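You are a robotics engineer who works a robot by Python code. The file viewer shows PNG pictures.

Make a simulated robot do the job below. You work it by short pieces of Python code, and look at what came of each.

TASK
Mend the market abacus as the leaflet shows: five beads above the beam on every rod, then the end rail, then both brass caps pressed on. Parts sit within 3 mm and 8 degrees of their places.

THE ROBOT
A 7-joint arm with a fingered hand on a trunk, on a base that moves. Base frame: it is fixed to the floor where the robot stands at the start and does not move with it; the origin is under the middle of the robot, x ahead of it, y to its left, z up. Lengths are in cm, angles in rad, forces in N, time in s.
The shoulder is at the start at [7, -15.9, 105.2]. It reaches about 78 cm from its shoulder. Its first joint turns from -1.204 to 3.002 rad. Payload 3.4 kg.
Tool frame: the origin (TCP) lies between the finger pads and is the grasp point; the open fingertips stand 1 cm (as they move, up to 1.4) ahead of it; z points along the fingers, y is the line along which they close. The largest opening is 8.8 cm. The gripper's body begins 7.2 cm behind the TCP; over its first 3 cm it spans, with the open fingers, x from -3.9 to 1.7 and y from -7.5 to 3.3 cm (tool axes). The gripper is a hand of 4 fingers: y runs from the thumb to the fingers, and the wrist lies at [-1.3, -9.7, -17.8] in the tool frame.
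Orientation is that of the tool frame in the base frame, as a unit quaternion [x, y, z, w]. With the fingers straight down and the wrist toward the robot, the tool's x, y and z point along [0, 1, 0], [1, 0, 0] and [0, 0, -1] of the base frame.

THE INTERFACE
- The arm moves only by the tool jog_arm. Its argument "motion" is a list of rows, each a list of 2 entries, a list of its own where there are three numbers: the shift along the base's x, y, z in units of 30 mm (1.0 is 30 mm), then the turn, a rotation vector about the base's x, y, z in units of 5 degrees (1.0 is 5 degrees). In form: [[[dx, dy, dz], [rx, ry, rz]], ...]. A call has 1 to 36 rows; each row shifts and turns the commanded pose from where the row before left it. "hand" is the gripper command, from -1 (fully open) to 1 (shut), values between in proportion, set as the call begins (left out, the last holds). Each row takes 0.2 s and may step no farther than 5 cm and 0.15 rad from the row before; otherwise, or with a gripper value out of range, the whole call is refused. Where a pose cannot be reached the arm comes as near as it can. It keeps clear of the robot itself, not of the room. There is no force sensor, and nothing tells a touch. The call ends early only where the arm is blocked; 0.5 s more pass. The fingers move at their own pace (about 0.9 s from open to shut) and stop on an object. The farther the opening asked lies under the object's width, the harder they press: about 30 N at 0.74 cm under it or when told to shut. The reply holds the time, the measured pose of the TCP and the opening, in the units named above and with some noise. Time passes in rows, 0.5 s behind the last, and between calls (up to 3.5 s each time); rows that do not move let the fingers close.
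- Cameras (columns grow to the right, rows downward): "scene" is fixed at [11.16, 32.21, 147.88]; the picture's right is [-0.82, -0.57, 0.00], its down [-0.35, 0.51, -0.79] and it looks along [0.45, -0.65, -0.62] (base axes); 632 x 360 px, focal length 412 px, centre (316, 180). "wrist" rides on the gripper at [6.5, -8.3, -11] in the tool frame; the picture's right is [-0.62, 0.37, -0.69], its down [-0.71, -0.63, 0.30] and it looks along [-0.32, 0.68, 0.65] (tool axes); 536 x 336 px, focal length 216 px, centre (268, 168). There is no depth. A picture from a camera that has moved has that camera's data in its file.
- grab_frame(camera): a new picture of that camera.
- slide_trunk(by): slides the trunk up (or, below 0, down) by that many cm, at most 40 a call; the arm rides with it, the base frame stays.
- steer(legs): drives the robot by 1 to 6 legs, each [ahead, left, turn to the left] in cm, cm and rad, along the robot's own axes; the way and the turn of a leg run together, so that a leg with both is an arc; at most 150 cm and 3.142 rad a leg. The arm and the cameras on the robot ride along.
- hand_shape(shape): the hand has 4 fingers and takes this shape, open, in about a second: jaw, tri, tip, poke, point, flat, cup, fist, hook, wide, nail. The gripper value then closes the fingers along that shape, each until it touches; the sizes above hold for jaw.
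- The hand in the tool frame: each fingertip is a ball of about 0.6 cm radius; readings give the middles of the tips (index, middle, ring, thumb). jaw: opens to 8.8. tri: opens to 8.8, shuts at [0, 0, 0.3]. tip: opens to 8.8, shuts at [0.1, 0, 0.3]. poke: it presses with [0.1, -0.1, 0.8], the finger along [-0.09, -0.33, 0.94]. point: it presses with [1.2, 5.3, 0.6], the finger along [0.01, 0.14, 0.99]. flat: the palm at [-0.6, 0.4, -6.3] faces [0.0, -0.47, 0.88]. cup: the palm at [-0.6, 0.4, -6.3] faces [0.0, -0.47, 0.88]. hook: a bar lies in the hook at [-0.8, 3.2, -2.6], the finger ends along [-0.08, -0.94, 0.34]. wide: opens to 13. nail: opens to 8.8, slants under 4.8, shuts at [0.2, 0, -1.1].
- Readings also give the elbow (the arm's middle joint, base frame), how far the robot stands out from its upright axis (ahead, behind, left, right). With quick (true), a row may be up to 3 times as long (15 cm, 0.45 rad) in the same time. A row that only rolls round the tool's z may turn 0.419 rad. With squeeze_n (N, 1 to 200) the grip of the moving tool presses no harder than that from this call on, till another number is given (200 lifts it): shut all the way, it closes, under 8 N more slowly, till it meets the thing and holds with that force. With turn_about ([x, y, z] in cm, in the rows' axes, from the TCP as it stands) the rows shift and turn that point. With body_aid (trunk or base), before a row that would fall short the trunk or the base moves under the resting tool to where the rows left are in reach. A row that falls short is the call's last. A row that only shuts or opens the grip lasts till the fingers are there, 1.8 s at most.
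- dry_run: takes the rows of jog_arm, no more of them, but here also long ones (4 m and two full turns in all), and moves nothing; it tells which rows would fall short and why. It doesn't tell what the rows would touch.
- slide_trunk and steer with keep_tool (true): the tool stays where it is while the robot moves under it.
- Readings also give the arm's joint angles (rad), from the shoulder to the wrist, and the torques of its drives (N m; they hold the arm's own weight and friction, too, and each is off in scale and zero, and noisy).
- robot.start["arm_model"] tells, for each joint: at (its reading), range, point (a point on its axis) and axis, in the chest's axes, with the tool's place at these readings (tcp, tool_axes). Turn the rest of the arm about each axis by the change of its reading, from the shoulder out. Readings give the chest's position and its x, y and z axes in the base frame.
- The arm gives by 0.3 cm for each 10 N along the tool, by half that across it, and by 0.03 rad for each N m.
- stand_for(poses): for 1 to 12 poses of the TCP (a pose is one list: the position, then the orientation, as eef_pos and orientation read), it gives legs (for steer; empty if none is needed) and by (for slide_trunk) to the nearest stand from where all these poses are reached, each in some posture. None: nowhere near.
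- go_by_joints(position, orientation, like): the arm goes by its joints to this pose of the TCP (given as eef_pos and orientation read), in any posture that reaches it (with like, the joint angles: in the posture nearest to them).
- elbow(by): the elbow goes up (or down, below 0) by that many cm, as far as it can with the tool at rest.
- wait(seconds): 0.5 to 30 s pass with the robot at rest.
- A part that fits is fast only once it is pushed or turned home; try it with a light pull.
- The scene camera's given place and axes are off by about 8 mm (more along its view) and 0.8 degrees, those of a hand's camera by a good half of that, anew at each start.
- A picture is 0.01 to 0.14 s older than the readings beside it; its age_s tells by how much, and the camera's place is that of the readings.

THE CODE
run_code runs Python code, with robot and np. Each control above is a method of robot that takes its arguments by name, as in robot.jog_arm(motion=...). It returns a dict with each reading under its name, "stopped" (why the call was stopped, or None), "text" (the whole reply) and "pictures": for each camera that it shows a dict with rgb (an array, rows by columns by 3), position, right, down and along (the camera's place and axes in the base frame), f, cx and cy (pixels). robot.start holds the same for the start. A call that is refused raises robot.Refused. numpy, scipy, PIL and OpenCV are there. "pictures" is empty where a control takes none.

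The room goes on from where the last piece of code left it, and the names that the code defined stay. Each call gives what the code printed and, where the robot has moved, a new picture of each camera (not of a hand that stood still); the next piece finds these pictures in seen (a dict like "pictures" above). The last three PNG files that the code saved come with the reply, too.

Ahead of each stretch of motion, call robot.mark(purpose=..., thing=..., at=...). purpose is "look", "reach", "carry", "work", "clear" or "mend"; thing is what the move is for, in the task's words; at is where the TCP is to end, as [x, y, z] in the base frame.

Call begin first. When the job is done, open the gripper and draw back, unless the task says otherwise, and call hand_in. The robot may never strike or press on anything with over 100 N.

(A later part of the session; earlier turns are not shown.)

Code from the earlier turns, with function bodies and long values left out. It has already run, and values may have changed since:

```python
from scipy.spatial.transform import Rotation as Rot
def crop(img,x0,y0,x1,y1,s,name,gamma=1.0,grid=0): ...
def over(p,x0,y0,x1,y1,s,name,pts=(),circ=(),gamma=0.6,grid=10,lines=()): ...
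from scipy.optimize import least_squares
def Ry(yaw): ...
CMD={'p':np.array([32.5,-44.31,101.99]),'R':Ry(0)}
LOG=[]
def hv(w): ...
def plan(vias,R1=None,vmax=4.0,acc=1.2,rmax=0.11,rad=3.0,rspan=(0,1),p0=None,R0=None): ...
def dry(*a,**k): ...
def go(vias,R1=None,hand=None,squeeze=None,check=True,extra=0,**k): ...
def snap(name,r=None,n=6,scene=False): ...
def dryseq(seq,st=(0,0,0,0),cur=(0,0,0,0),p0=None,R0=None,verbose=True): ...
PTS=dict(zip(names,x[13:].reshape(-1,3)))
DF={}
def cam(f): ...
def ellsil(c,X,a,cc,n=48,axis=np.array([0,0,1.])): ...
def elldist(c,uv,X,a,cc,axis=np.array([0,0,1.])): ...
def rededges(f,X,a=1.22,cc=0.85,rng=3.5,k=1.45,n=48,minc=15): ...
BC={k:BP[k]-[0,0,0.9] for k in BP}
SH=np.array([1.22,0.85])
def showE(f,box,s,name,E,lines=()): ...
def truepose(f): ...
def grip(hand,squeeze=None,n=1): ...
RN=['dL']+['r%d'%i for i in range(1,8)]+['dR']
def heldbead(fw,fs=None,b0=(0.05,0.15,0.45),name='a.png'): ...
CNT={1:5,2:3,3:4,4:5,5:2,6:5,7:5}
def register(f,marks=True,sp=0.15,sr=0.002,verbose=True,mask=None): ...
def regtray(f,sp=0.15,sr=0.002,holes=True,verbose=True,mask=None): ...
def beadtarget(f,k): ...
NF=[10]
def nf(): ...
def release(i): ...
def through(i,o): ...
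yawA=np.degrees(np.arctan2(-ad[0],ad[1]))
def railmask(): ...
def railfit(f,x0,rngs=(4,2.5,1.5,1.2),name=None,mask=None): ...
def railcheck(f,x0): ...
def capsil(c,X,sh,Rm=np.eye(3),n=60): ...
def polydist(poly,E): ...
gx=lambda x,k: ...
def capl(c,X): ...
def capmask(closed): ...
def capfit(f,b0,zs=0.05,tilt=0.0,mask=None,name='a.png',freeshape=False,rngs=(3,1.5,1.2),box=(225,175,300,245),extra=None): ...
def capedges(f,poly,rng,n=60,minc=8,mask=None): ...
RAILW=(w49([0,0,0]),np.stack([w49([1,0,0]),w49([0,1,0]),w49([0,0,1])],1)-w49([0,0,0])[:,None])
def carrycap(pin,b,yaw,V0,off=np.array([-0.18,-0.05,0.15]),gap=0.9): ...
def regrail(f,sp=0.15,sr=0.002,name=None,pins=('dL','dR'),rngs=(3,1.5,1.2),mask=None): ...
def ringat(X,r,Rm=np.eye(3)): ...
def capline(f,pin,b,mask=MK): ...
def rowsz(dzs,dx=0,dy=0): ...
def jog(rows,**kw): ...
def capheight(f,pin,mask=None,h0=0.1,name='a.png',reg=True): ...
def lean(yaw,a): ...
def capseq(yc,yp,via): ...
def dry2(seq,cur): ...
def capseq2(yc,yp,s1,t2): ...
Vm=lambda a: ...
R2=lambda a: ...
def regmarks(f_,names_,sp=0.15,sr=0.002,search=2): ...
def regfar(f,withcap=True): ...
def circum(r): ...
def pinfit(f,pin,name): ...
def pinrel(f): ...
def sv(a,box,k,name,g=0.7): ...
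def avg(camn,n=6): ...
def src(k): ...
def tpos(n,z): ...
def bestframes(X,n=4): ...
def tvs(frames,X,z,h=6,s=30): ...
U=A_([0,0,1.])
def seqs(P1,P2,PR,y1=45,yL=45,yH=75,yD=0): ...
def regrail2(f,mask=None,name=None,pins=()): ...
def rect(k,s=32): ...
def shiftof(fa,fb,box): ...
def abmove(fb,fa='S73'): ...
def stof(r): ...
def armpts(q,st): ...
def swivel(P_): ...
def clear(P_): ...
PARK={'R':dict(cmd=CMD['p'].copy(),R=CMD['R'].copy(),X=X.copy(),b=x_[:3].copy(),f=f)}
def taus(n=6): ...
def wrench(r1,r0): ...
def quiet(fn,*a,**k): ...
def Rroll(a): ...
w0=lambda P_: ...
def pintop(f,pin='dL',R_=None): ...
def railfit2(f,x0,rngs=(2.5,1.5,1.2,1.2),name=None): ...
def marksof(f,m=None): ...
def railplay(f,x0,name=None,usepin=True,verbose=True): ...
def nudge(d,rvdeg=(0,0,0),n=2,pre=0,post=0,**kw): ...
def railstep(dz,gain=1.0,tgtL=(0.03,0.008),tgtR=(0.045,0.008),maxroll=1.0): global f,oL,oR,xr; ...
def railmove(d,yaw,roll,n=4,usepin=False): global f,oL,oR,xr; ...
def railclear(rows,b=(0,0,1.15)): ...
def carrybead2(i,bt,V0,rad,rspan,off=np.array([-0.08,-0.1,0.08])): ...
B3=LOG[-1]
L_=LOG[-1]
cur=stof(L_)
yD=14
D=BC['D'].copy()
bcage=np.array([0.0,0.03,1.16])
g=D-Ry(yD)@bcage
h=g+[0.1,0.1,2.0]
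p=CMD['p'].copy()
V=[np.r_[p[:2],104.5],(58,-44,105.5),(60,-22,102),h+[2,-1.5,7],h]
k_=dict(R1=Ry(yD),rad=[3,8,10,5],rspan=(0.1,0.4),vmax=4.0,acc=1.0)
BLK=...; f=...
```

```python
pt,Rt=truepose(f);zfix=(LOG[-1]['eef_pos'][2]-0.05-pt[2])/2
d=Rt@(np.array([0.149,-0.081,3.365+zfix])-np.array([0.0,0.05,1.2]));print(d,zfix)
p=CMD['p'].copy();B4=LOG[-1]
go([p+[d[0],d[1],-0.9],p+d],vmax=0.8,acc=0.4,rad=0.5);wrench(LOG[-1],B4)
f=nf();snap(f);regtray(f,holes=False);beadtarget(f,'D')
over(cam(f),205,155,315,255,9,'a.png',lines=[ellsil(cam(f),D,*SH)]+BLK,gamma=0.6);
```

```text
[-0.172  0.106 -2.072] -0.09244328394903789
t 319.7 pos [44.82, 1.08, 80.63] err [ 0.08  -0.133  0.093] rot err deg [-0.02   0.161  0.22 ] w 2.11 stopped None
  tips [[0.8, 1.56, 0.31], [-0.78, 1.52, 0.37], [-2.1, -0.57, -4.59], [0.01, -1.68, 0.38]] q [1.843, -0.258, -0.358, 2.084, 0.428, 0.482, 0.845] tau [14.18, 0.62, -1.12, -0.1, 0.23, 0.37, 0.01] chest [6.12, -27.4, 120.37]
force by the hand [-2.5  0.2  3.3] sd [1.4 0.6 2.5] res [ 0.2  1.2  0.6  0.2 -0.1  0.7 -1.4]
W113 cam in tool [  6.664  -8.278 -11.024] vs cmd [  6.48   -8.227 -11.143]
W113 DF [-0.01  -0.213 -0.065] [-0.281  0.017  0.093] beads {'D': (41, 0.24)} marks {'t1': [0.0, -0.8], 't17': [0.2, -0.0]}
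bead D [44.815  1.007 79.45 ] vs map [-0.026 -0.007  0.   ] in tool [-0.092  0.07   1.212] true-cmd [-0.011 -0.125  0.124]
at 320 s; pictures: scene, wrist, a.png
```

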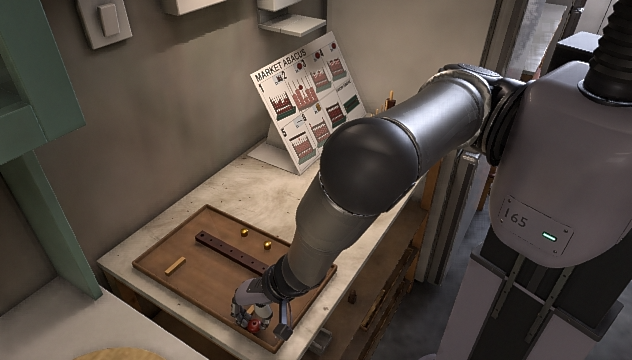

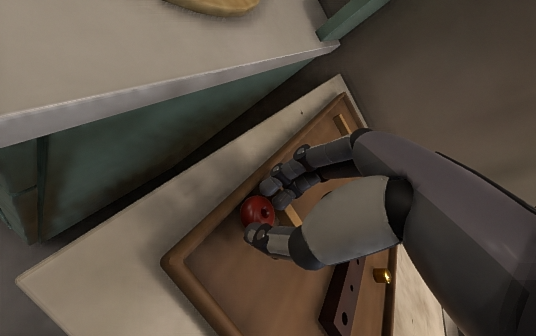

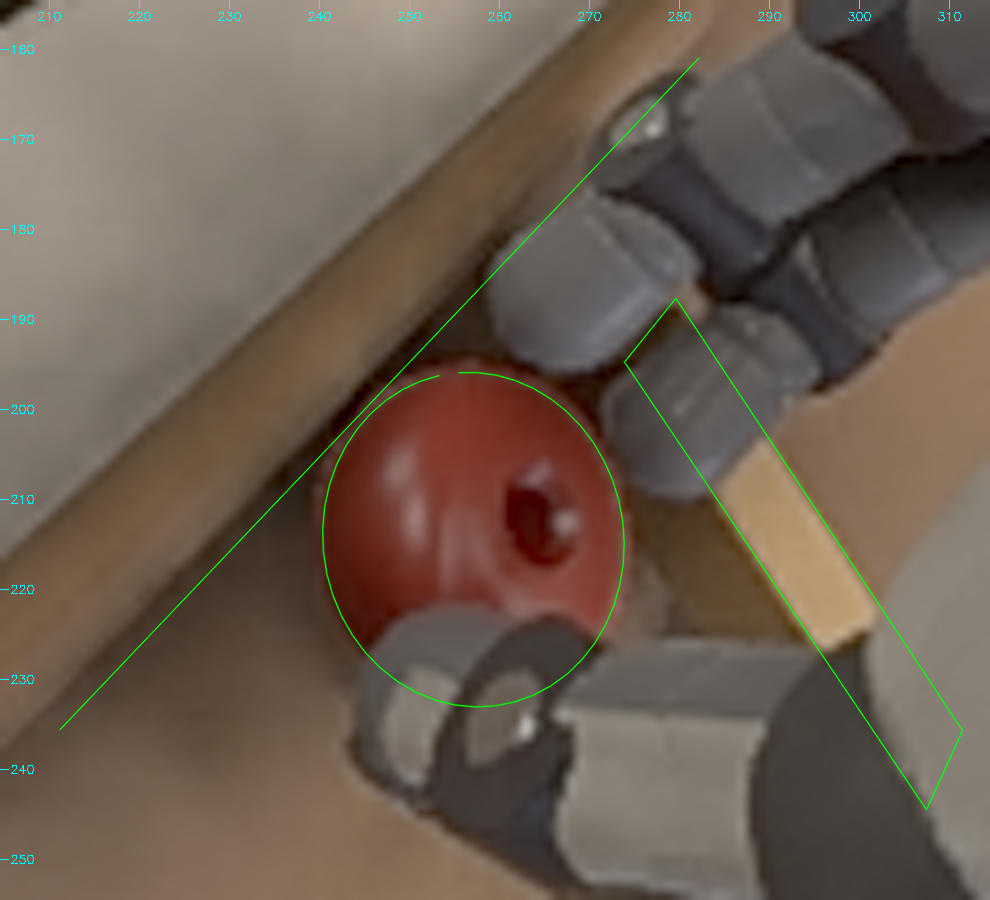

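```python
robot.mark(purpose='work',thing='bead',at=[float(a) for a in CMD['p']+[-1.6,-0.8,-0.1]])
p=CMD['p'].copy();go([p+[-0.25,-0.15,-0.08],p+[-1.6,-0.8,-0.1]],vmax=0.4,acc=0.2,rad=0.1);wrench(LOG[-1],B4)
f0=f;f=nf();snap(f,scene=True);BCold=BC['D'].copy();LEFT=set();DF[f]=DF[f0].copy()
pt,Rt=truepose(f);BC['D']=np.r_[(pt+Rt@np.array([0,0.2,1.1]))[:2],79.45];c=cam(f);X=BC['D'].copy()
for rng in (4,2,1.2):
    e=rededges(f,X,*SH,rng=rng,minc=8);e=e[~((e[:,1]>219)&(e[:,0]<277))]
    s=least_squares(lambda a:elldist(c,e,np.r_[a,X[2]],*SH)/0.3,X[:2],loss='cauchy');X[:2]=s.x
BC['D']=X;print('bead now',X,'moved',X-BCold,'in tool',Rt.T@(X-pt))
over(cam(f),205,155,315,255,9,'a.png',lines=[ellsil(cam(f),X,*SH),ringat(X+[0,0,0.85],0.35)]+BLK,gamma=0.6);
```

```text
t 321.6 pos [43.31, 0.28, 80.59] err [ 0.17  -0.133  0.153] rot err deg [-0.02   0.161  0.22 ] w 2.18 stopped None
  tips [[0.8, 1.56, 0.31], [-0.83, 1.73, 0.29], [-2.1, -0.57, -4.59], [0.01, -1.68, 0.38]] q [1.874, -0.169, -0.25, 2.122, 0.571, 0.579, 0.644] tau [13.17, 0.27, -0.55, 0.28, 0.27, 0.46, 0.0] chest [6.23, -27.47, 120.65]
force by the hand [-2.9  0.   4.8] sd [1.3 0.6 2.4] res [-1.7  0.7  1.8  0.8  0.4  1.6 -1.7]
W114 cam in tool [  6.751  -8.379 -11.024] vs cmd [  6.546  -8.242 -11.203]
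bead now [43.398  0.412 79.45 ] moved [-1.443 -0.602  0.   ] in tool [-0.001  0.309  1.172]
at 322 s; pictures: scene, wrist, a.png
```

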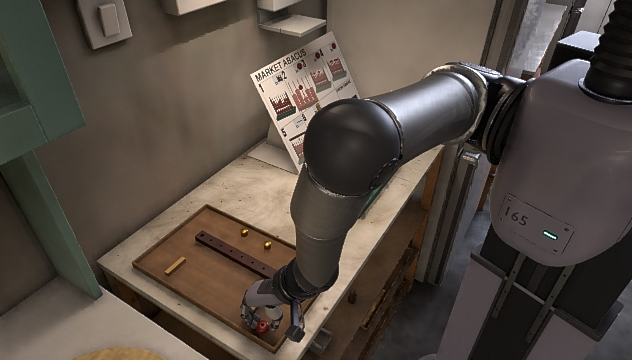

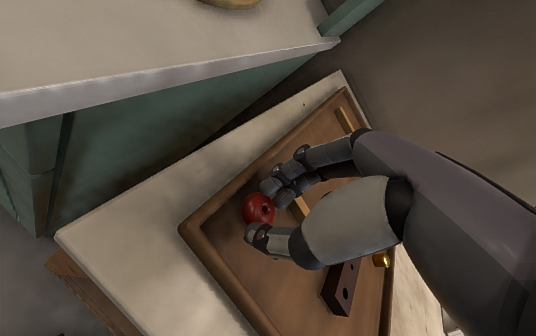

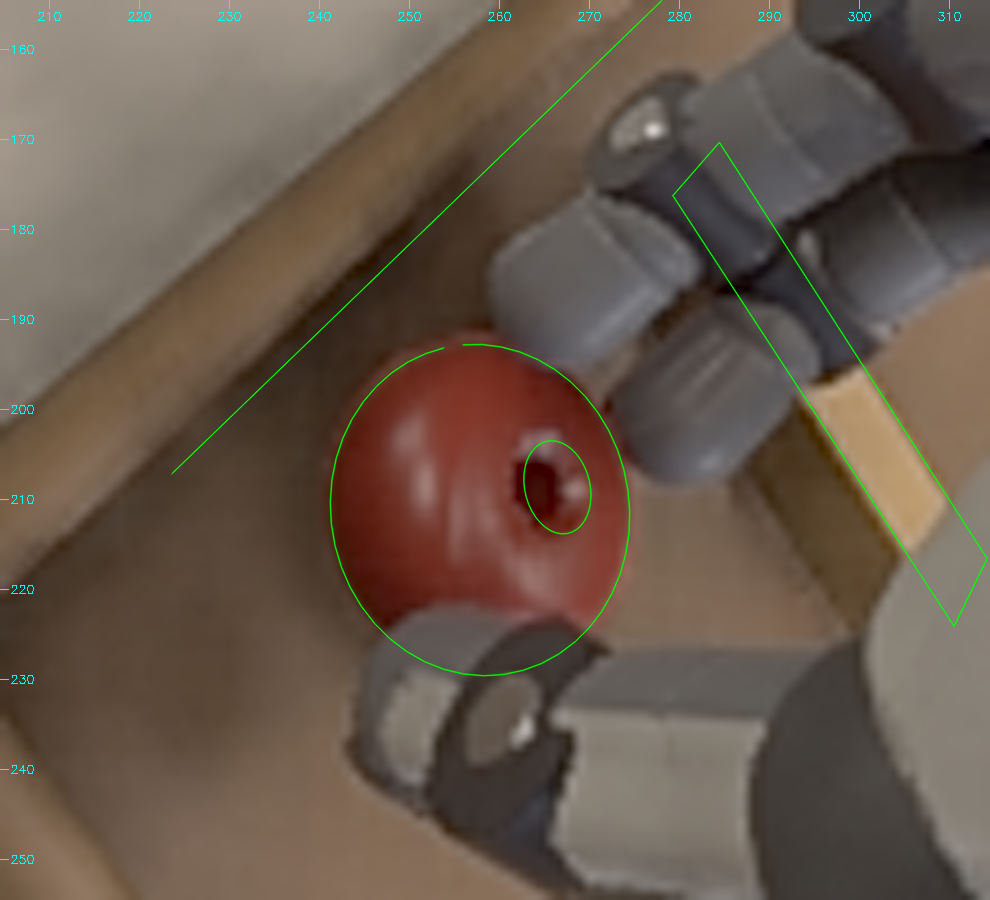

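```python
d=Rt@(Rt.T@(X-pt)-np.array([0.05,0.1,0.32]));print(d)
robot.mark(purpose='reach',thing='bead',at=[float(a) for a in CMD['p']+d])
nudge(d,n=3,pre=1,hand=hv(3.4))
f0=f;f=nf();snap(f);DF[f]=DF[f0].copy();e=beadtarget(f,'D');print('left',e)
if np.abs(e[:2]).max()<0.25 and abs(e[2])<0.17:
    grip(1,8);f2=nf();snap(f2);DF[f2]=DF[f].copy();print(heldbead(f2),circum(LOG[-1]))
```

```text
[ 0.211 -0.006 -0.853]
t 323.1 pos [43.29, 0.39, 79.81] err [-0.062 -0.017  0.226] rot err deg [-0.09   0.071  0.22 ] w 3.27 stopped None
  tips [[0.83, 2.34, 0.3], [-0.73, 2.2, 0.34], [-2.1, -0.57, -4.59], [-0.02, -2.28, 0.27]] q [1.848, -0.161, -0.253, 2.098, 0.571, 0.585, 0.644] tau [11.88, -0.38, -0.53, 0.13, 0.22, 0.11, 0.04] chest [6.18, -27.48, 120.65]
W115 cam in tool [  6.488  -8.17  -11.135] vs cmd [  6.469  -8.241 -11.366]
bead D [43.402  0.307 79.45 ] vs map [ 0.004 -0.105  0.   ] in tool [0.018 0.079 0.48 ] true-cmd [-0.02  -0.133  0.347]
left [ 0.01  -0.052 -0.16 ]
t 324.4 pos [43.4, 0.34, 79.71] err [ 0.048 -0.067  0.126] rot err deg [-0.02   0.161  0.22 ] w 2.15 stopped None
  tips [[0.71, 1.71, 0.31], [-0.67, 1.76, 0.28], [-2.11, -0.65, -4.94], [0.01, -1.51, 0.17]] q [1.845, -0.159, -0.251, 2.096, 0.569, 0.585, 0.644] tau [13.33, 0.47, -0.85, 0.04, 0.2, 0.43, 0.06] chest [6.23, -27.47, 120.64]
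W116 cam in tool [  6.778  -8.362 -10.884] vs cmd [  6.666  -8.326 -11.036]
bead [43.364  0.549 79.359] in tool [0.076 0.203 0.232] rms 0.59 52
(array([43.364,  0.549, 79.359]), array([0.076, 0.203, 0.232])) (array([-0.036,  0.186]), np.float64(1.6967397454271262))
at 324 s; pictures: scene, wrist, a.png
```

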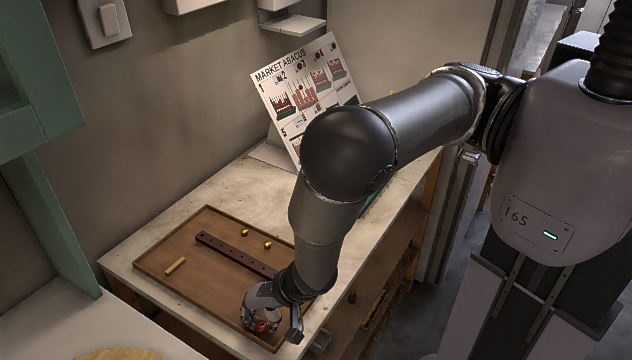

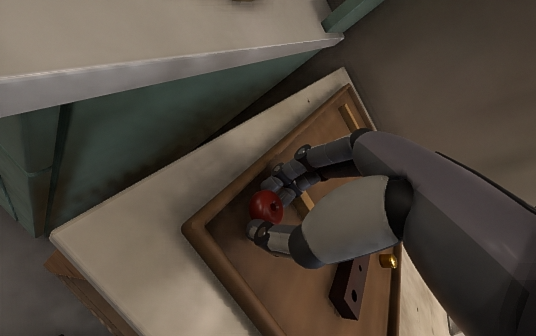

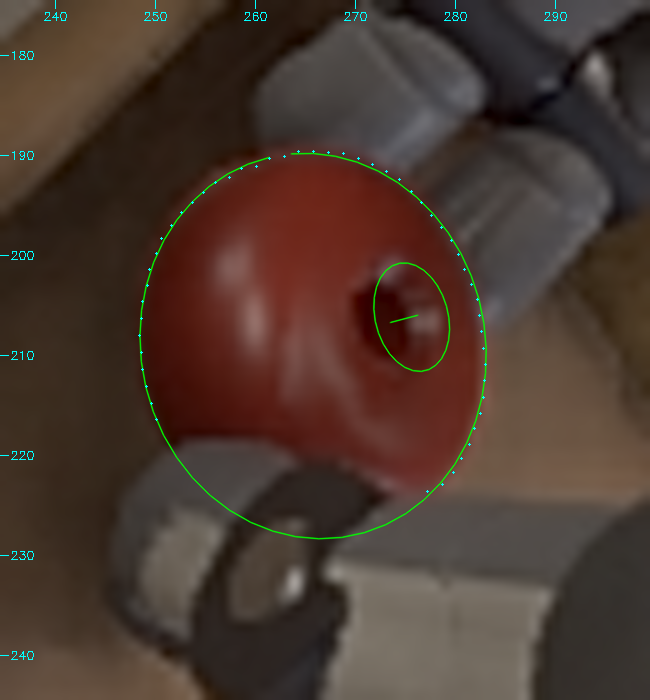

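```python
p=CMD['p'].copy();bt=(0.0,0.18,0.3);ZG=0.29
if carrybead2(6,bt,[p+[0.5,0,7],(60,-20,102),(58,-43,105.5)],[5,10,8],(0.55,0.92),off=np.array([-0.02,-0.05,0.0])):
    print(LOG[-1]['elbow'],circum(LOG[-1]))
    f=nf();snap(f,scene=True);L,T_,M=register(f);X,b=heldbead(f,b0=bt);pt,Rt=truepose(f);T=PTS['r6']
    c=cam(f);dv=X-c['position'];Xz=X+dv*(ZG-b[2])/(Rt.T@dv)[2]
    print('true-cmd',pt-CMD['p'],'offset mono',X-T,'by grip height',Xz-T,'by fingers',pt+Rt@np.r_[circum(LOG[-1])[0],ZG]-T)
    showE(f,(0,20,330,300),4,'b.png',[[l[2] for l in L],list(T_.values())],[[PTS[n],PTS[n]-[0,0,2.5]] for n in RN])
```

```text
25 rows: every row is in reach
24 rows: every row is in reach
t 330.6 pos [49.78, -56.58, 101.0] err [-0.009 -0.069  0.144] rot err deg [-0.405  0.243  0.   ] w 1.94 stopped None
  tips [[0.74, 1.52, 0.3], [-0.65, 1.59, 0.31], [-2.09, -0.42, -5.57], [0.01, -1.51, 0.17]] q [2.421, 1.33, -2.236, 1.955, -1.107, 1.651, 1.058] tau [-4.95, -9.53, -3.51, -0.34, 0.39, 0.3, 0.01] chest [6.28, -27.64, 120.49]
[50.35, -30.76, 125.02] (array([-0.028,  0.102]), np.float64(1.6125841132279968))
W117 cam in tool [  6.622  -8.247 -11.092] vs cmd [  6.631  -8.209 -11.224]
W117 DF [-0.16  -0.005  0.024] [ 0.195  0.068 -0.025] lines {'r1': (5, 0.27), 'r2': (5, -0.02), 'r3': (5, -0.12), 'r4': (5, -0.08), 'r5': (5, 0.11), 'r6': (7, 0.14)}
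  tips {'r1': [0.0, -0.7], 'r2': [0.1, -0.3], 'r3': [0.0, 0.0], 'r4': [-0.2, 0.2], 'r5': [-0.3, 0.2]} marks {'t3': [-0.3, 0.5], 't7': [-0.1, 0.1], 't9': [-0.1, -0.1], 't14': [-0.1, -0.2], 't15': [0.1, -0.1]}
bead [ 49.954 -56.519 100.639] in tool [0.044 0.235 0.253] rms 0.52 50
true-cmd [-0.069 -0.051  0.036] offset mono [0.005 0.041 1.683] by grip height [0.035 0.017 1.646] by fingers [-0.128 -0.032  1.646]
at 331 s; pictures: scene, wrist, a.png, b.png
```

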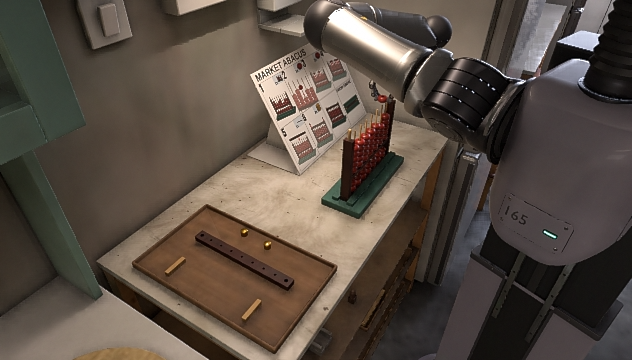

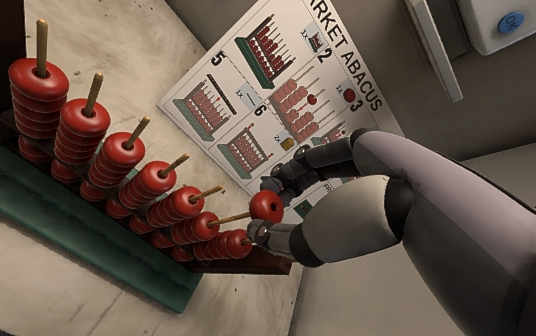

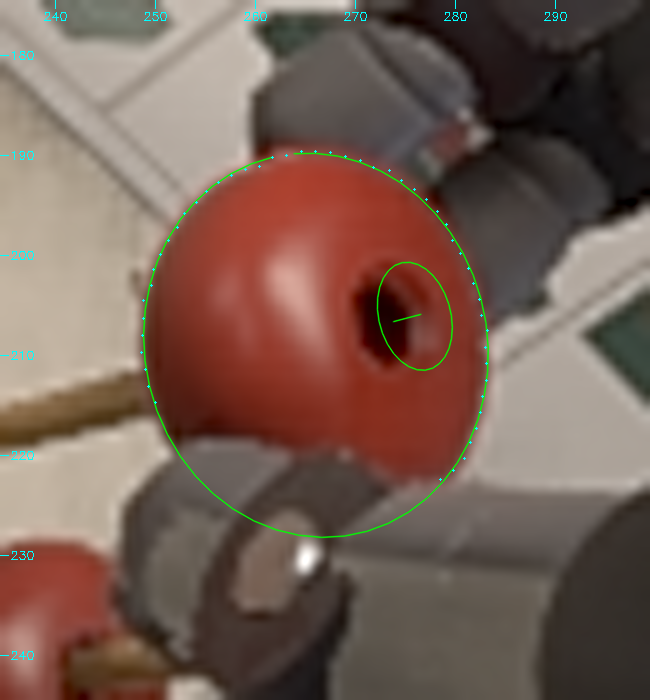

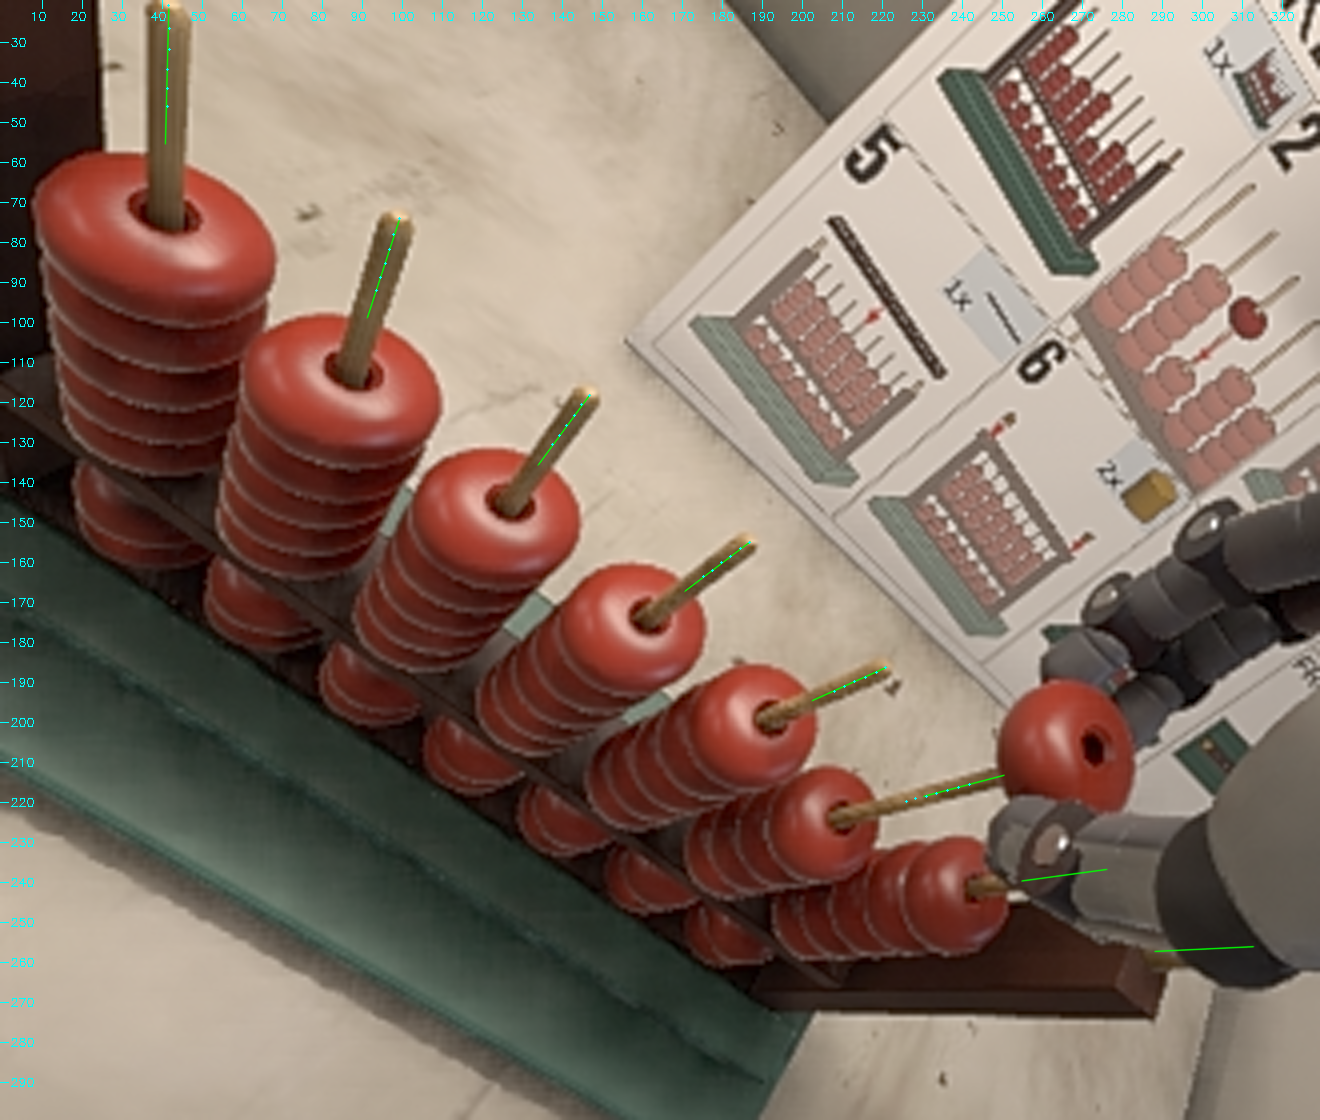

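```python
BT0=(0.02,0.2,0.28);B3=LOG[-1]
o=through(6,np.array([0.02,0.0,1.65]));wrench(LOG[-1],B3)
```

```text
t 332.2 pos [49.8, -56.61, 98.12] err [ 0.031 -0.099  0.164] rot err deg [-0.405  0.243  0.   ] w 1.94 stopped None
  tips [[0.74, 1.52, 0.3], [-0.65, 1.59, 0.31], [-2.09, -0.42, -5.57], [0.01, -1.51, 0.17]] q [2.445, 1.358, -2.176, 1.946, -1.066, 1.597, 1.011] tau [-3.88, -8.9, -3.27, -0.96, 0.5, 0.22, 0.0] chest [6.28, -27.65, 120.49]
W118 cam in tool [  6.742  -8.367 -10.973] vs cmd [  6.721  -8.289 -11.124]
W118 DF [-0.018  0.005  0.025] [0.154 0.095 0.061] lines {'r2': (5, 0.14), 'r3': (5, -0.07), 'r4': (5, -0.09), 'r5': (5, 0.1)}
  tips {'r2': [0.1, -0.5], 'r3': [0.1, -0.2], 'r4': [-0.2, 0.1], 'r5': [-0.1, -0.0]} marks {'t3': [-0.5, 0.3], 't15': [0.1, 0.1]}
bead [ 49.842 -56.479  97.764] in tool [0.07  0.187 0.205] rms 0.67 50
bead-tip [-0.106  0.081 -1.192]
force by the hand [ 1.4 -0.5 -2. ] sd [0.7 0.4 1.1] res [ 0.9  0.8 -0.7 -0.7 -0.1  0.1  0.2]
at 332 s; pictures: scene, wrist, a.png
```

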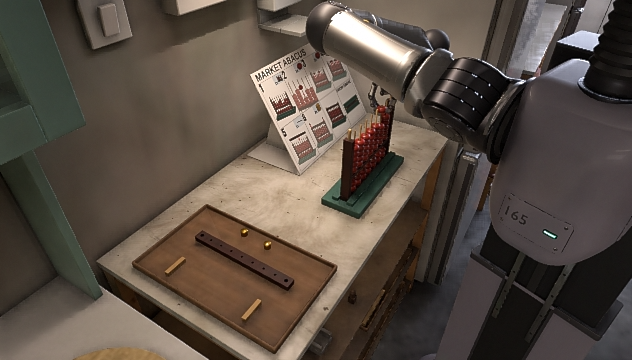

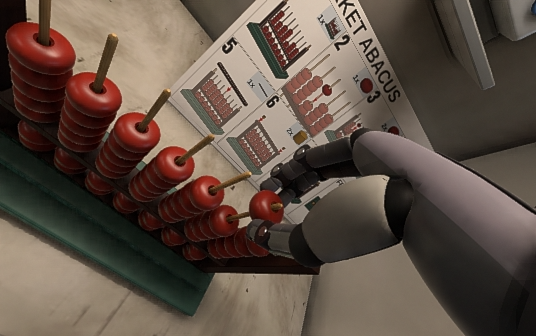

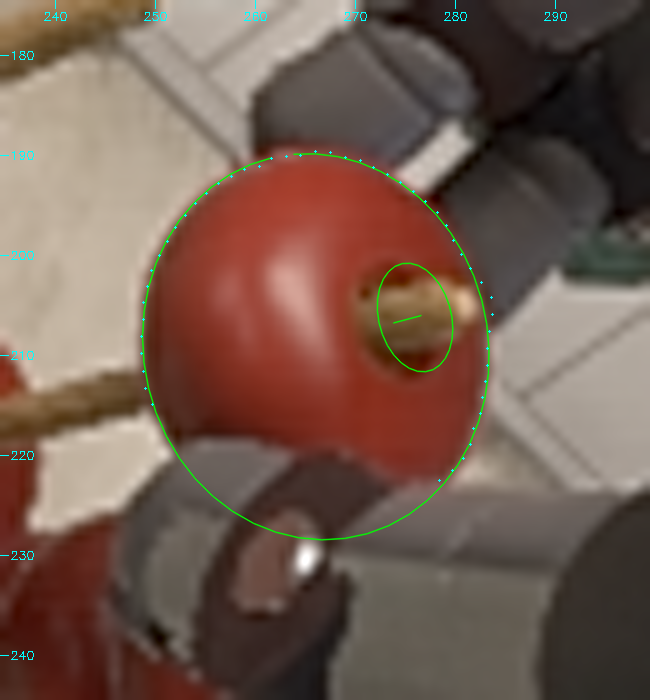

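```python
release(6);f='W%d'%NF[0];DF[f]=DF['W118'].copy()
Ls=[ringat(np.r_[PTS['r%d'%i][:2],95.0],0.42) for i in range(1,8)]
over(cam(f),0,10,320,290,4,'a.png',lines=Ls,gamma=0.6)
s=avg('scene',8);crop(s['rgb'],335,85,405,205,9,'b.png',0.6,10);print(CNT)
```

```text
t 333.5 pos [49.8, -56.62, 98.11] err [ 0.031 -0.109  0.154] rot err deg [-0.405  0.243  0.   ] w 3.9 stopped None
  tips [[0.84, 2.6, 0.33], [-0.76, 2.58, 0.38], [-2.06, -0.63, -4.8], [0.06, -2.71, 0.35]] q [2.445, 1.36, -2.176, 1.946, -1.066, 1.597, 1.011] tau [-4.43, -9.13, -3.45, -0.72, 0.42, 0.3, 0.03] chest [6.28, -27.65, 120.49]
W119 cam in tool [  6.752  -8.367 -10.973] vs cmd [  6.721  -8.289 -11.114]
{1: 5, 2: 5, 3: 5, 4: 5, 5: 5, 6: 5, 7: 5}
at 334 s; pictures: scene, wrist, a.png, b.png
```

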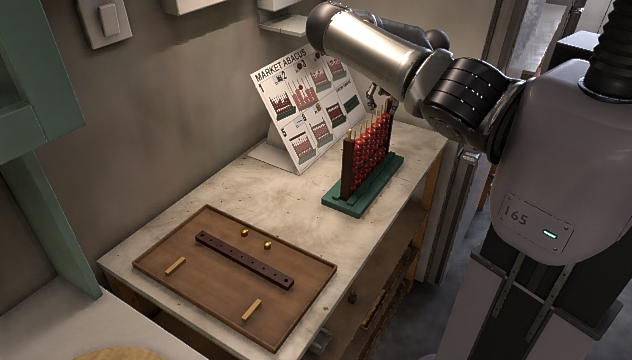

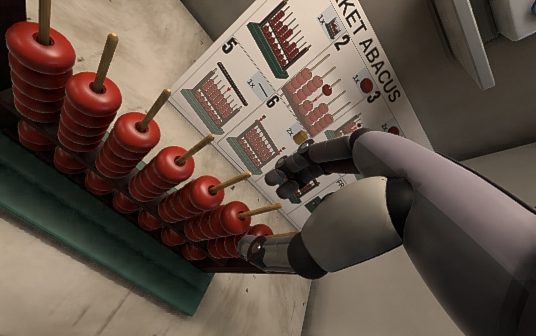

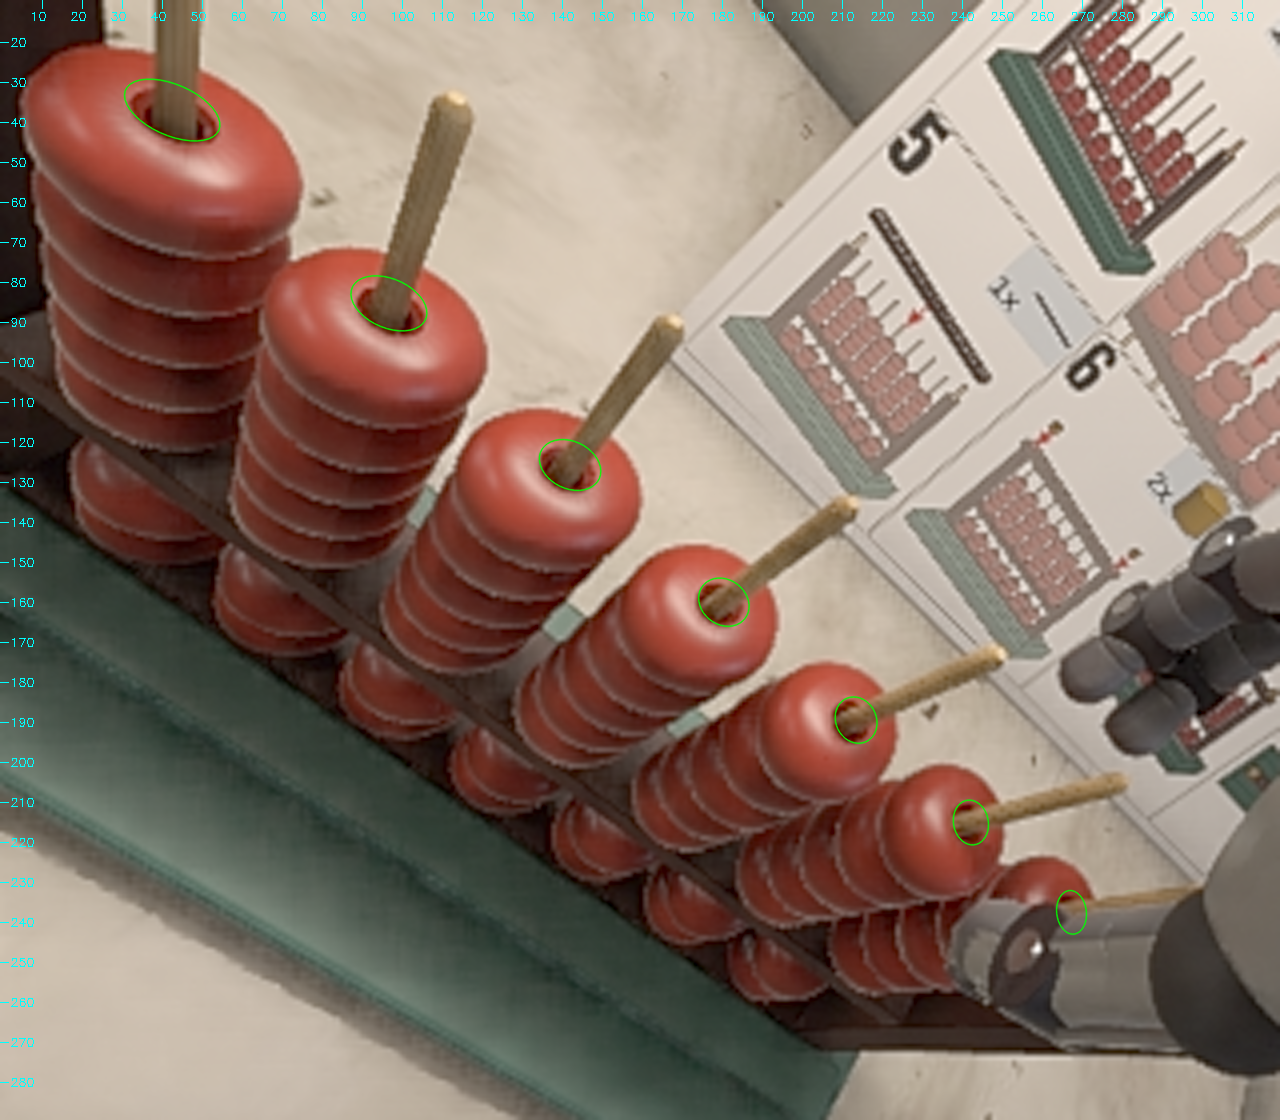

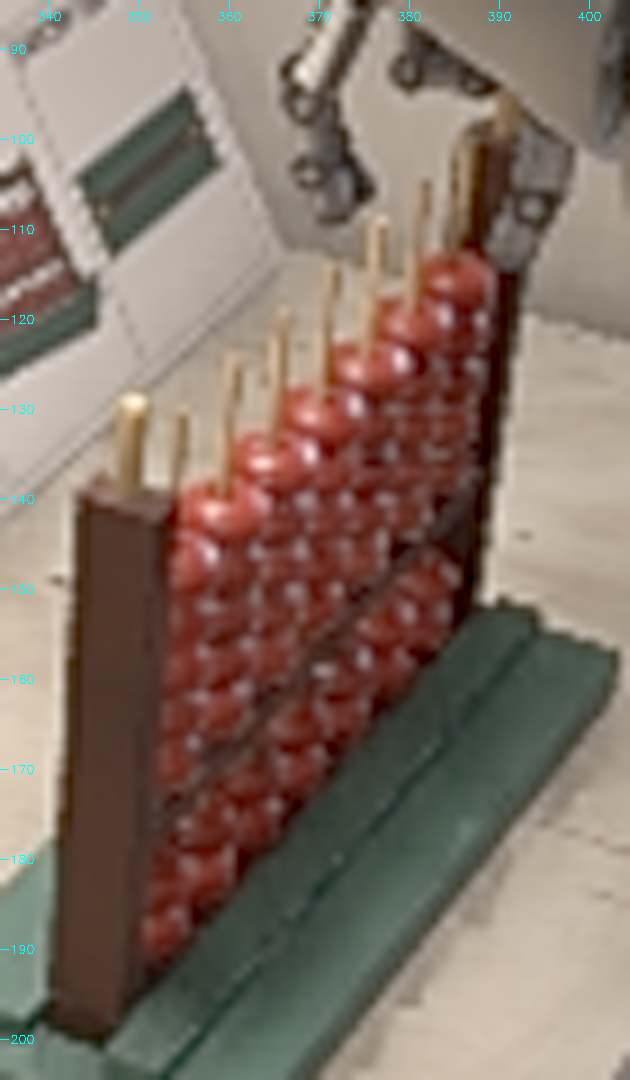

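```python
pk=PARK['rail'];g=pk['cmd']+pk['R']@(pk['x'][:3]-np.array([0,0.0,-0.24]));h=g+[0,0.0,2.8];p=CMD['p'].copy();print(g)
V=[np.r_[p[:2],104.8],(54,-38,105.5),(57,-20,102),h+[0,-0.5,7],h];k_=dict(R1=Ry(92),rad=[3,8,9,5],rspan=(0.1,0.8),vmax=4.0,acc=1.0)
if dry(V+[g],**dict(k_,rad=[3,8,9,5,0.1])) and dry(V,**k_):
    robot.mark(purpose='reach',thing='end rail',at=[float(a) for a in g])
    go(V,**k_);f=nf();snap(f,scene=True);print(LOG[-1]['elbow'])
    x0_=pk['x'].copy();x0_[:3]=[0,0,2.56];x0_[4]=0.007
    xr,w_=railfit(f,x0_);xr,w_,n_,e_=railfit2(f,xr,name='a.png');print(xr[:3],np.degrees(xr[3:]),n_,e_)
```

```text
[57.837 -9.701 79.729]
25 rows: every row is in reach
25 rows: every row is in reach
t 339.7 pos [57.88, -9.71, 82.6] err [ 0.043 -0.009  0.071] rot err deg [-0.109 -0.346 -0.052] w 3.93 stopped None
  tips [[0.84, 2.6, 0.33], [-0.76, 2.58, 0.38], [-2.09, -0.62, -4.75], [0.06, -2.71, 0.35]] q [1.737, 0.506, -0.813, 1.728, -1.203, 1.274, 0.445] tau [10.99, -1.1, -2.29, -0.8, 0.14, 0.53, 0.04] chest [6.25, -27.48, 120.43]
W120 cam in tool [  6.559  -8.293 -11.122] vs cmd [  6.59   -8.274 -11.171]
[44.61, -6.48, 122.47]
W120 rail in tool [ 0.035 -0.11   2.542] deg [-1.283  0.491  0.489] sd [0.008 0.005 0.007] [0.197 0.057 0.035] n 229 {np.str_('endL'): -0.1, np.str_('endR'): 0.09, np.str_('far'): -0.19, np.str_('h0'): -0.1, np.str_('h1'): 0.0, np.str_('h2'): -0.25, np.str_('h4'): 0.29, np.str_('h5'): 0.11, np.str_('h6'): 0.25, np.str_('h7'): 0.3, np.str_('h8'): 0.05, np.str_('low'): 0.11, np.str_('near'): 0.1}
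[ 0.042 -0.113  2.539] [-1.374  0.464  0.501] 175 0.10167144461385612
at 340 s; pictures: scene, wrist, a.png
```

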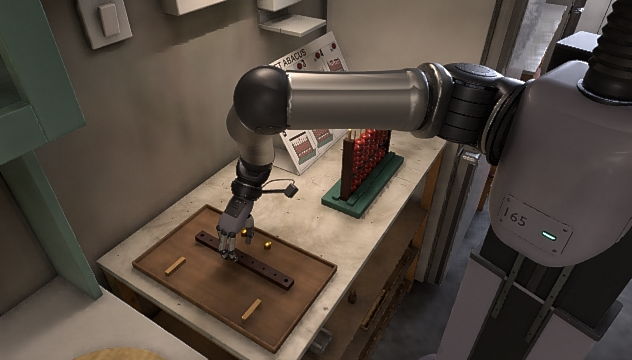

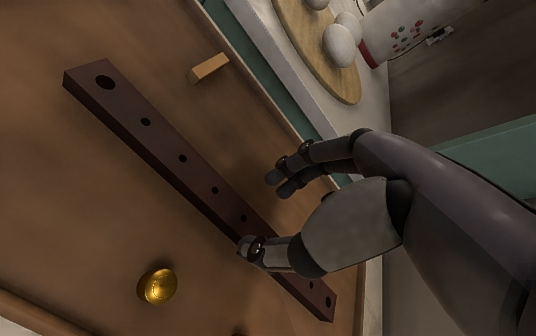

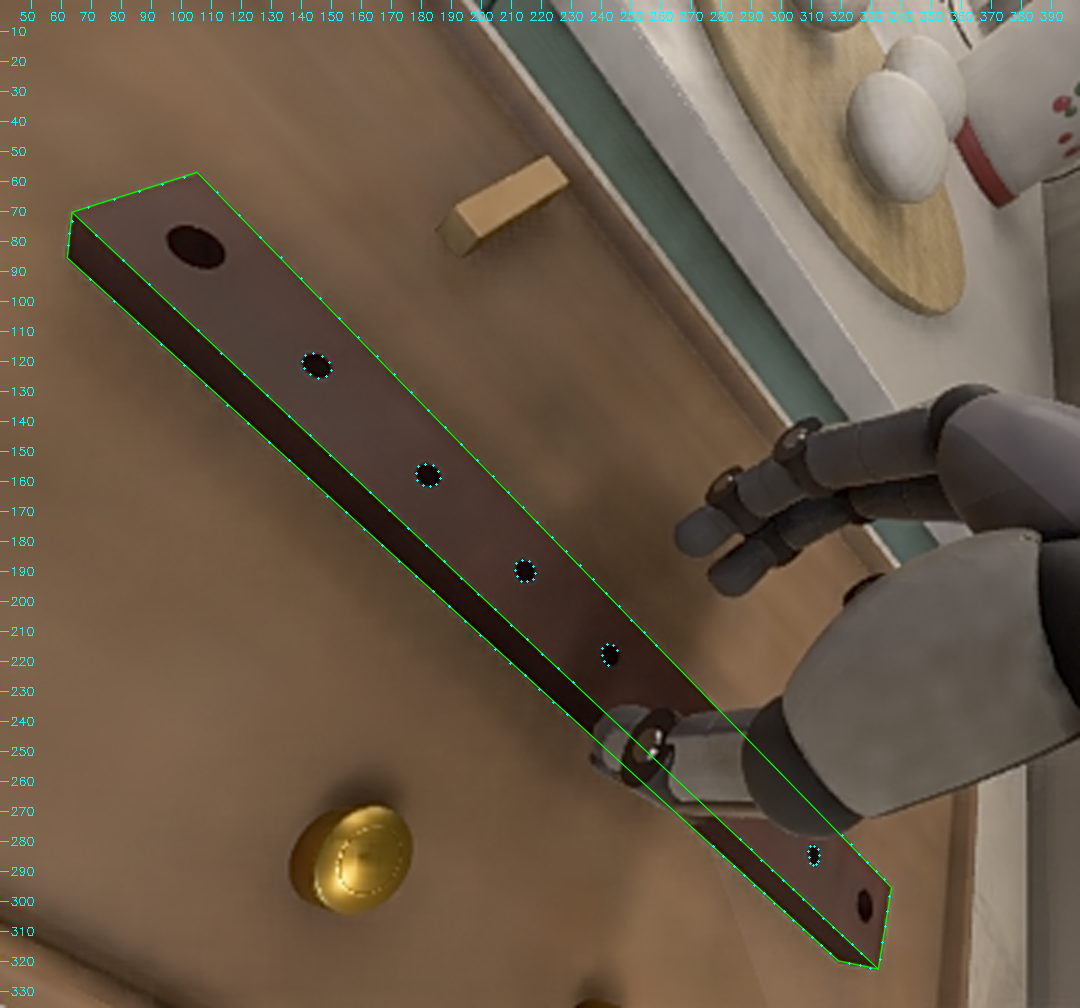

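```python
d=CMD['R']@(xr[:3]-np.array([0,-0.03,-0.25]));print(d)
go([CMD['p']+d],vmax=1.3,acc=0.55);f=nf();snap(f)
x0_=xr.copy();x0_[:3]=[0,-0.03,-0.24];xr,w_=railfit(f,x0_);xr,w_,n_,e_=railfit2(f,xr);print(xr[:3],np.degrees(xr[3:]),n_,e_)
if abs(xr[0])<0.25 and abs(xr[1])<0.25 and -0.38<xr[2]<-0.08:
    grip(1,16);f=nf();snap(f);xr,w_,n_,e_=railfit2(f,xr,name='a.png');print(xr[:3],np.degrees(xr[3:]),n_,e_)
```

```text
[-0.039 -0.084 -2.789]
t 341.1 pos [57.77, -9.92, 79.82] err [-0.028 -0.135  0.079] rot err deg [-0.111 -0.231 -0.052] w 3.93 stopped None
  tips [[0.84, 2.6, 0.33], [-0.76, 2.58, 0.38], [-2.09, -0.62, -4.75], [0.06, -2.71, 0.35]] q [1.655, 0.545, -0.737, 1.656, -1.171, 1.244, 0.428] tau [10.27, -0.34, -1.64, -1.13, 0.29, 0.4, 0.0] chest [6.26, -27.48, 120.43]
W121 cam in tool [  6.433  -8.047 -11.069] vs cmd [  6.517  -8.152 -11.139]
W121 rail in tool [-0.    -0.032 -0.234] deg [-1.314  0.426  0.496] sd [0.007 0.004 0.005] [0.165 0.042 0.032] n 215 {np.str_('endL'): -0.15, np.str_('endR'): -0.0, np.str_('far'): -0.1, np.str_('h0'): -0.1, np.str_('h1'): 0.11, np.str_('h4'): 0.25, np.str_('h5'): 0.2, np.str_('h6'): 0.3, np.str_('h7'): 0.35, np.str_('h8'): 0.0, np.str_('low'): 0.1, np.str_('near'): 0.0}
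[ 0.008 -0.035 -0.236] [-1.378  0.401  0.515] 172 0.10048180469793505
t 342.6 pos [57.78, -9.93, 79.81] err [-0.018 -0.145  0.069] rot err deg [-0.109 -0.346 -0.052] w 2.02 stopped None
  tips [[0.67, 1.64, 0.3], [-0.81, 1.55, 0.3], [-2.09, -0.67, -4.89], [0.01, -1.51, 0.28]] q [1.655, 0.545, -0.737, 1.655, -1.171, 1.244, 0.428] tau [11.25, -0.73, -1.87, -0.68, 0.22, 0.49, 0.07] chest [6.25, -27.48, 120.43]
W122 cam in tool [  6.42   -8.037 -11.072] vs cmd [  6.517  -8.152 -11.119]
[ 0.008  0.032 -0.282] [0.238 0.454 1.095] 173 0.10060658618718474
at 343 s; pictures: scene, wrist, a.png
```

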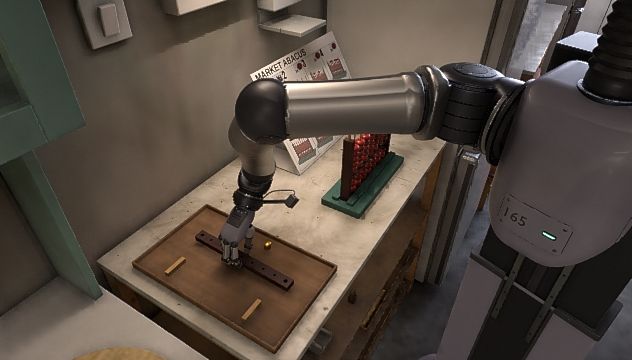

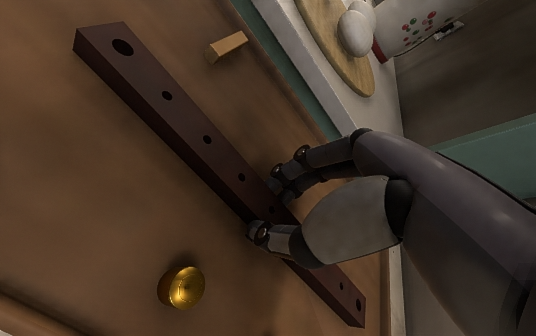

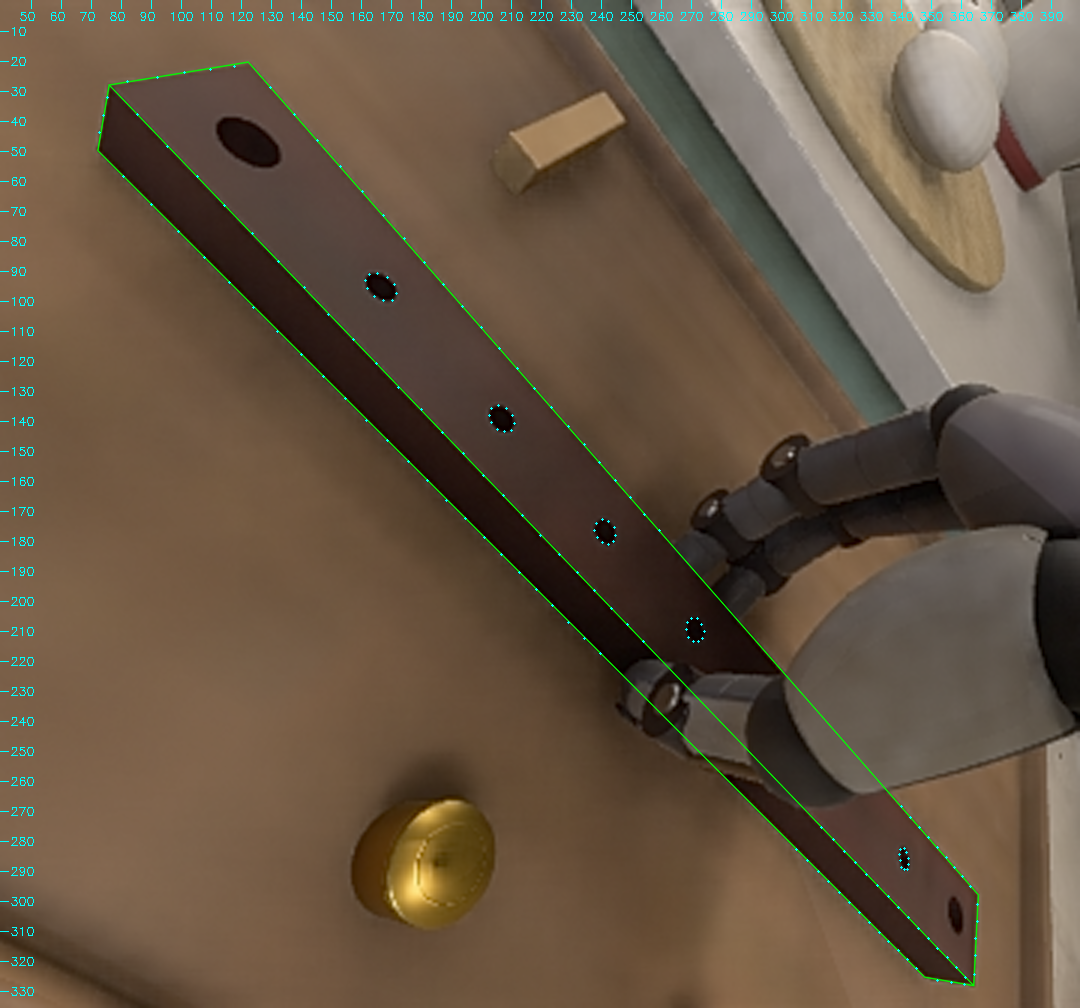

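```python
xg=xr.copy();xg[3]=np.radians(-0.3)
Rg=RAILW[1]@Rot.from_rotvec(xg[3:]).as_matrix().T
u_,_,v_=np.linalg.svd(Rg);Rg=u_@v_
h=RAILW[0]+np.array([0.055,0.03,2.56+1.0])-Rg@xr[:3]-np.array([-0.08,-0.06,0.05]);p=CMD['p'].copy();print(h,np.degrees(Rot.from_matrix(Rg@Ry(yawA).T).as_rotvec()))
V=[p+[0,0,11],(57,-20,104.5),(54,-36,106.5),np.r_[h[:2],106.0],h];k_=dict(R1=Rg,rad=[7,8,7,2.2],rspan=(0.27,0.9),vmax=3.2,acc=0.8,rmax=0.1)
rows,_,_=plan(V,**k_);wc=railclear(rows);print('least clearance',wc)
if wc>0.6 and dry(V,**k_):
    robot.mark(purpose='carry',thing='end rail',at=[float(RAILW[0][0]),float(RAILW[0][1]),99.12])
    go(V,**k_);f=nf();snap(f,scene=True);print(LOG[-1]['elbow']);BASE=LOG[-1]
    xr,oL,oR,up=railcheck(f,xr);DFc=DF[f].copy();xr2,oL2,oR2=railplay(f,xr,usepin=False);DF[f]=DFc
```

```text
[ 49.682 -50.534 102.628] [-0.349 -0.926  0.886]
least clearance 0.8230166253851934
29 rows: every row is in reach
t 349.4 pos [49.7, -50.61, 102.85] err [ 0.018 -0.076  0.222] rot err deg [-0.202  0.181 -0.088] w 1.7 stopped None
  tips [[0.83, 1.47, 0.25], [-0.83, 1.53, 0.41], [-2.05, -0.3, -5.48], [-0.07, -1.65, 0.37]] q [2.431, 1.084, -2.189, 2.169, -1.218, 1.585, 0.941] tau [-2.77, -9.17, -3.0, -1.13, 0.42, 0.28, 0.01] chest [6.24, -27.56, 120.27]
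W123 cam in tool [  6.533  -8.126 -10.95 ] vs cmd [  6.503  -8.063 -11.176]
[49.73, -26.0, 129.66]
W123 rail in tool [-0.05  -0.008 -0.222] deg [-0.911  0.744 -0.146] sd [0.006 0.004 0.005] [0.162 0.038 0.03 ] n 213 {np.str_('endL'): -0.16, np.str_('endR'): 0.06, np.str_('far'): 0.01, np.str_('h0'): -0.11, np.str_('h1'): 0.04, np.str_('h4'): 0.06, np.str_('h5'): 0.14, np.str_('h6'): 0.19, np.str_('h7'): 0.29, np.str_('h8'): -0.01, np.str_('low'): 0.01, np.str_('near'): 0.1}
W123 DF [-0.14  -0.025 -0.126] [ 0.076 -0.121 -0.045] lines {'r1': (5, 0.18), 'r2': (5, -0.03), 'r3': (5, -0.15), 'r4': (5, -0.11), 'r5': (3, -0.03), 'r6': (5, 0.06), 'r7': (5, 0.3)}
  tips {} marks {'t1': [-0.0, 0.0], 't2': [0.0, 0.1], 't8': [-0.1, 0.2], 't9': [-0.1, -0.2], 't10': [0.1, 0.0], 't14': [0.3, -0.1], 't15': [-0.0, -0.1]}
W123 rail in tool [-0.051 -0.007 -0.221] deg [-0.878  0.743 -0.147] sd [0.006 0.004 0.005] [0.164 0.038 0.03 ] n 213 {np.str_('endL'): -0.19, np.str_('endR'): 0.04, np.str_('far'): -0.01, np.str_('h0'): -0.11, np.str_('h1'): 0.05, np.str_('h4'): 0.05, np.str_('h5'): 0.15, np.str_('h6'): 0.15, np.str_('h7'): 0.25, np.str_('h8'): -0.0, np.str_('low'): -0.01, np.str_('near'): 0.1}
true-cmd [-0.039 -0.131  0.078] [-0.472  0.213  0.034]
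under-side hole minus pin top: L [-0.214 -0.149  0.939] R [ 0.336 -0.185  0.989] up [-0.027  0.     1.   ]
W123 tool [-0.05 -0.01 -0.22] [-0.96  0.74 -0.15] | L [-0.226 -0.131  3.464] R [ 0.305 -0.104  3.532] | true-cmd [-0.04 -0.12  0.05] [-0.45  0.21 -0.02] 170 0.1 7
at 349 s; pictures: scene, wrist, a.png, b.png, c.png
```

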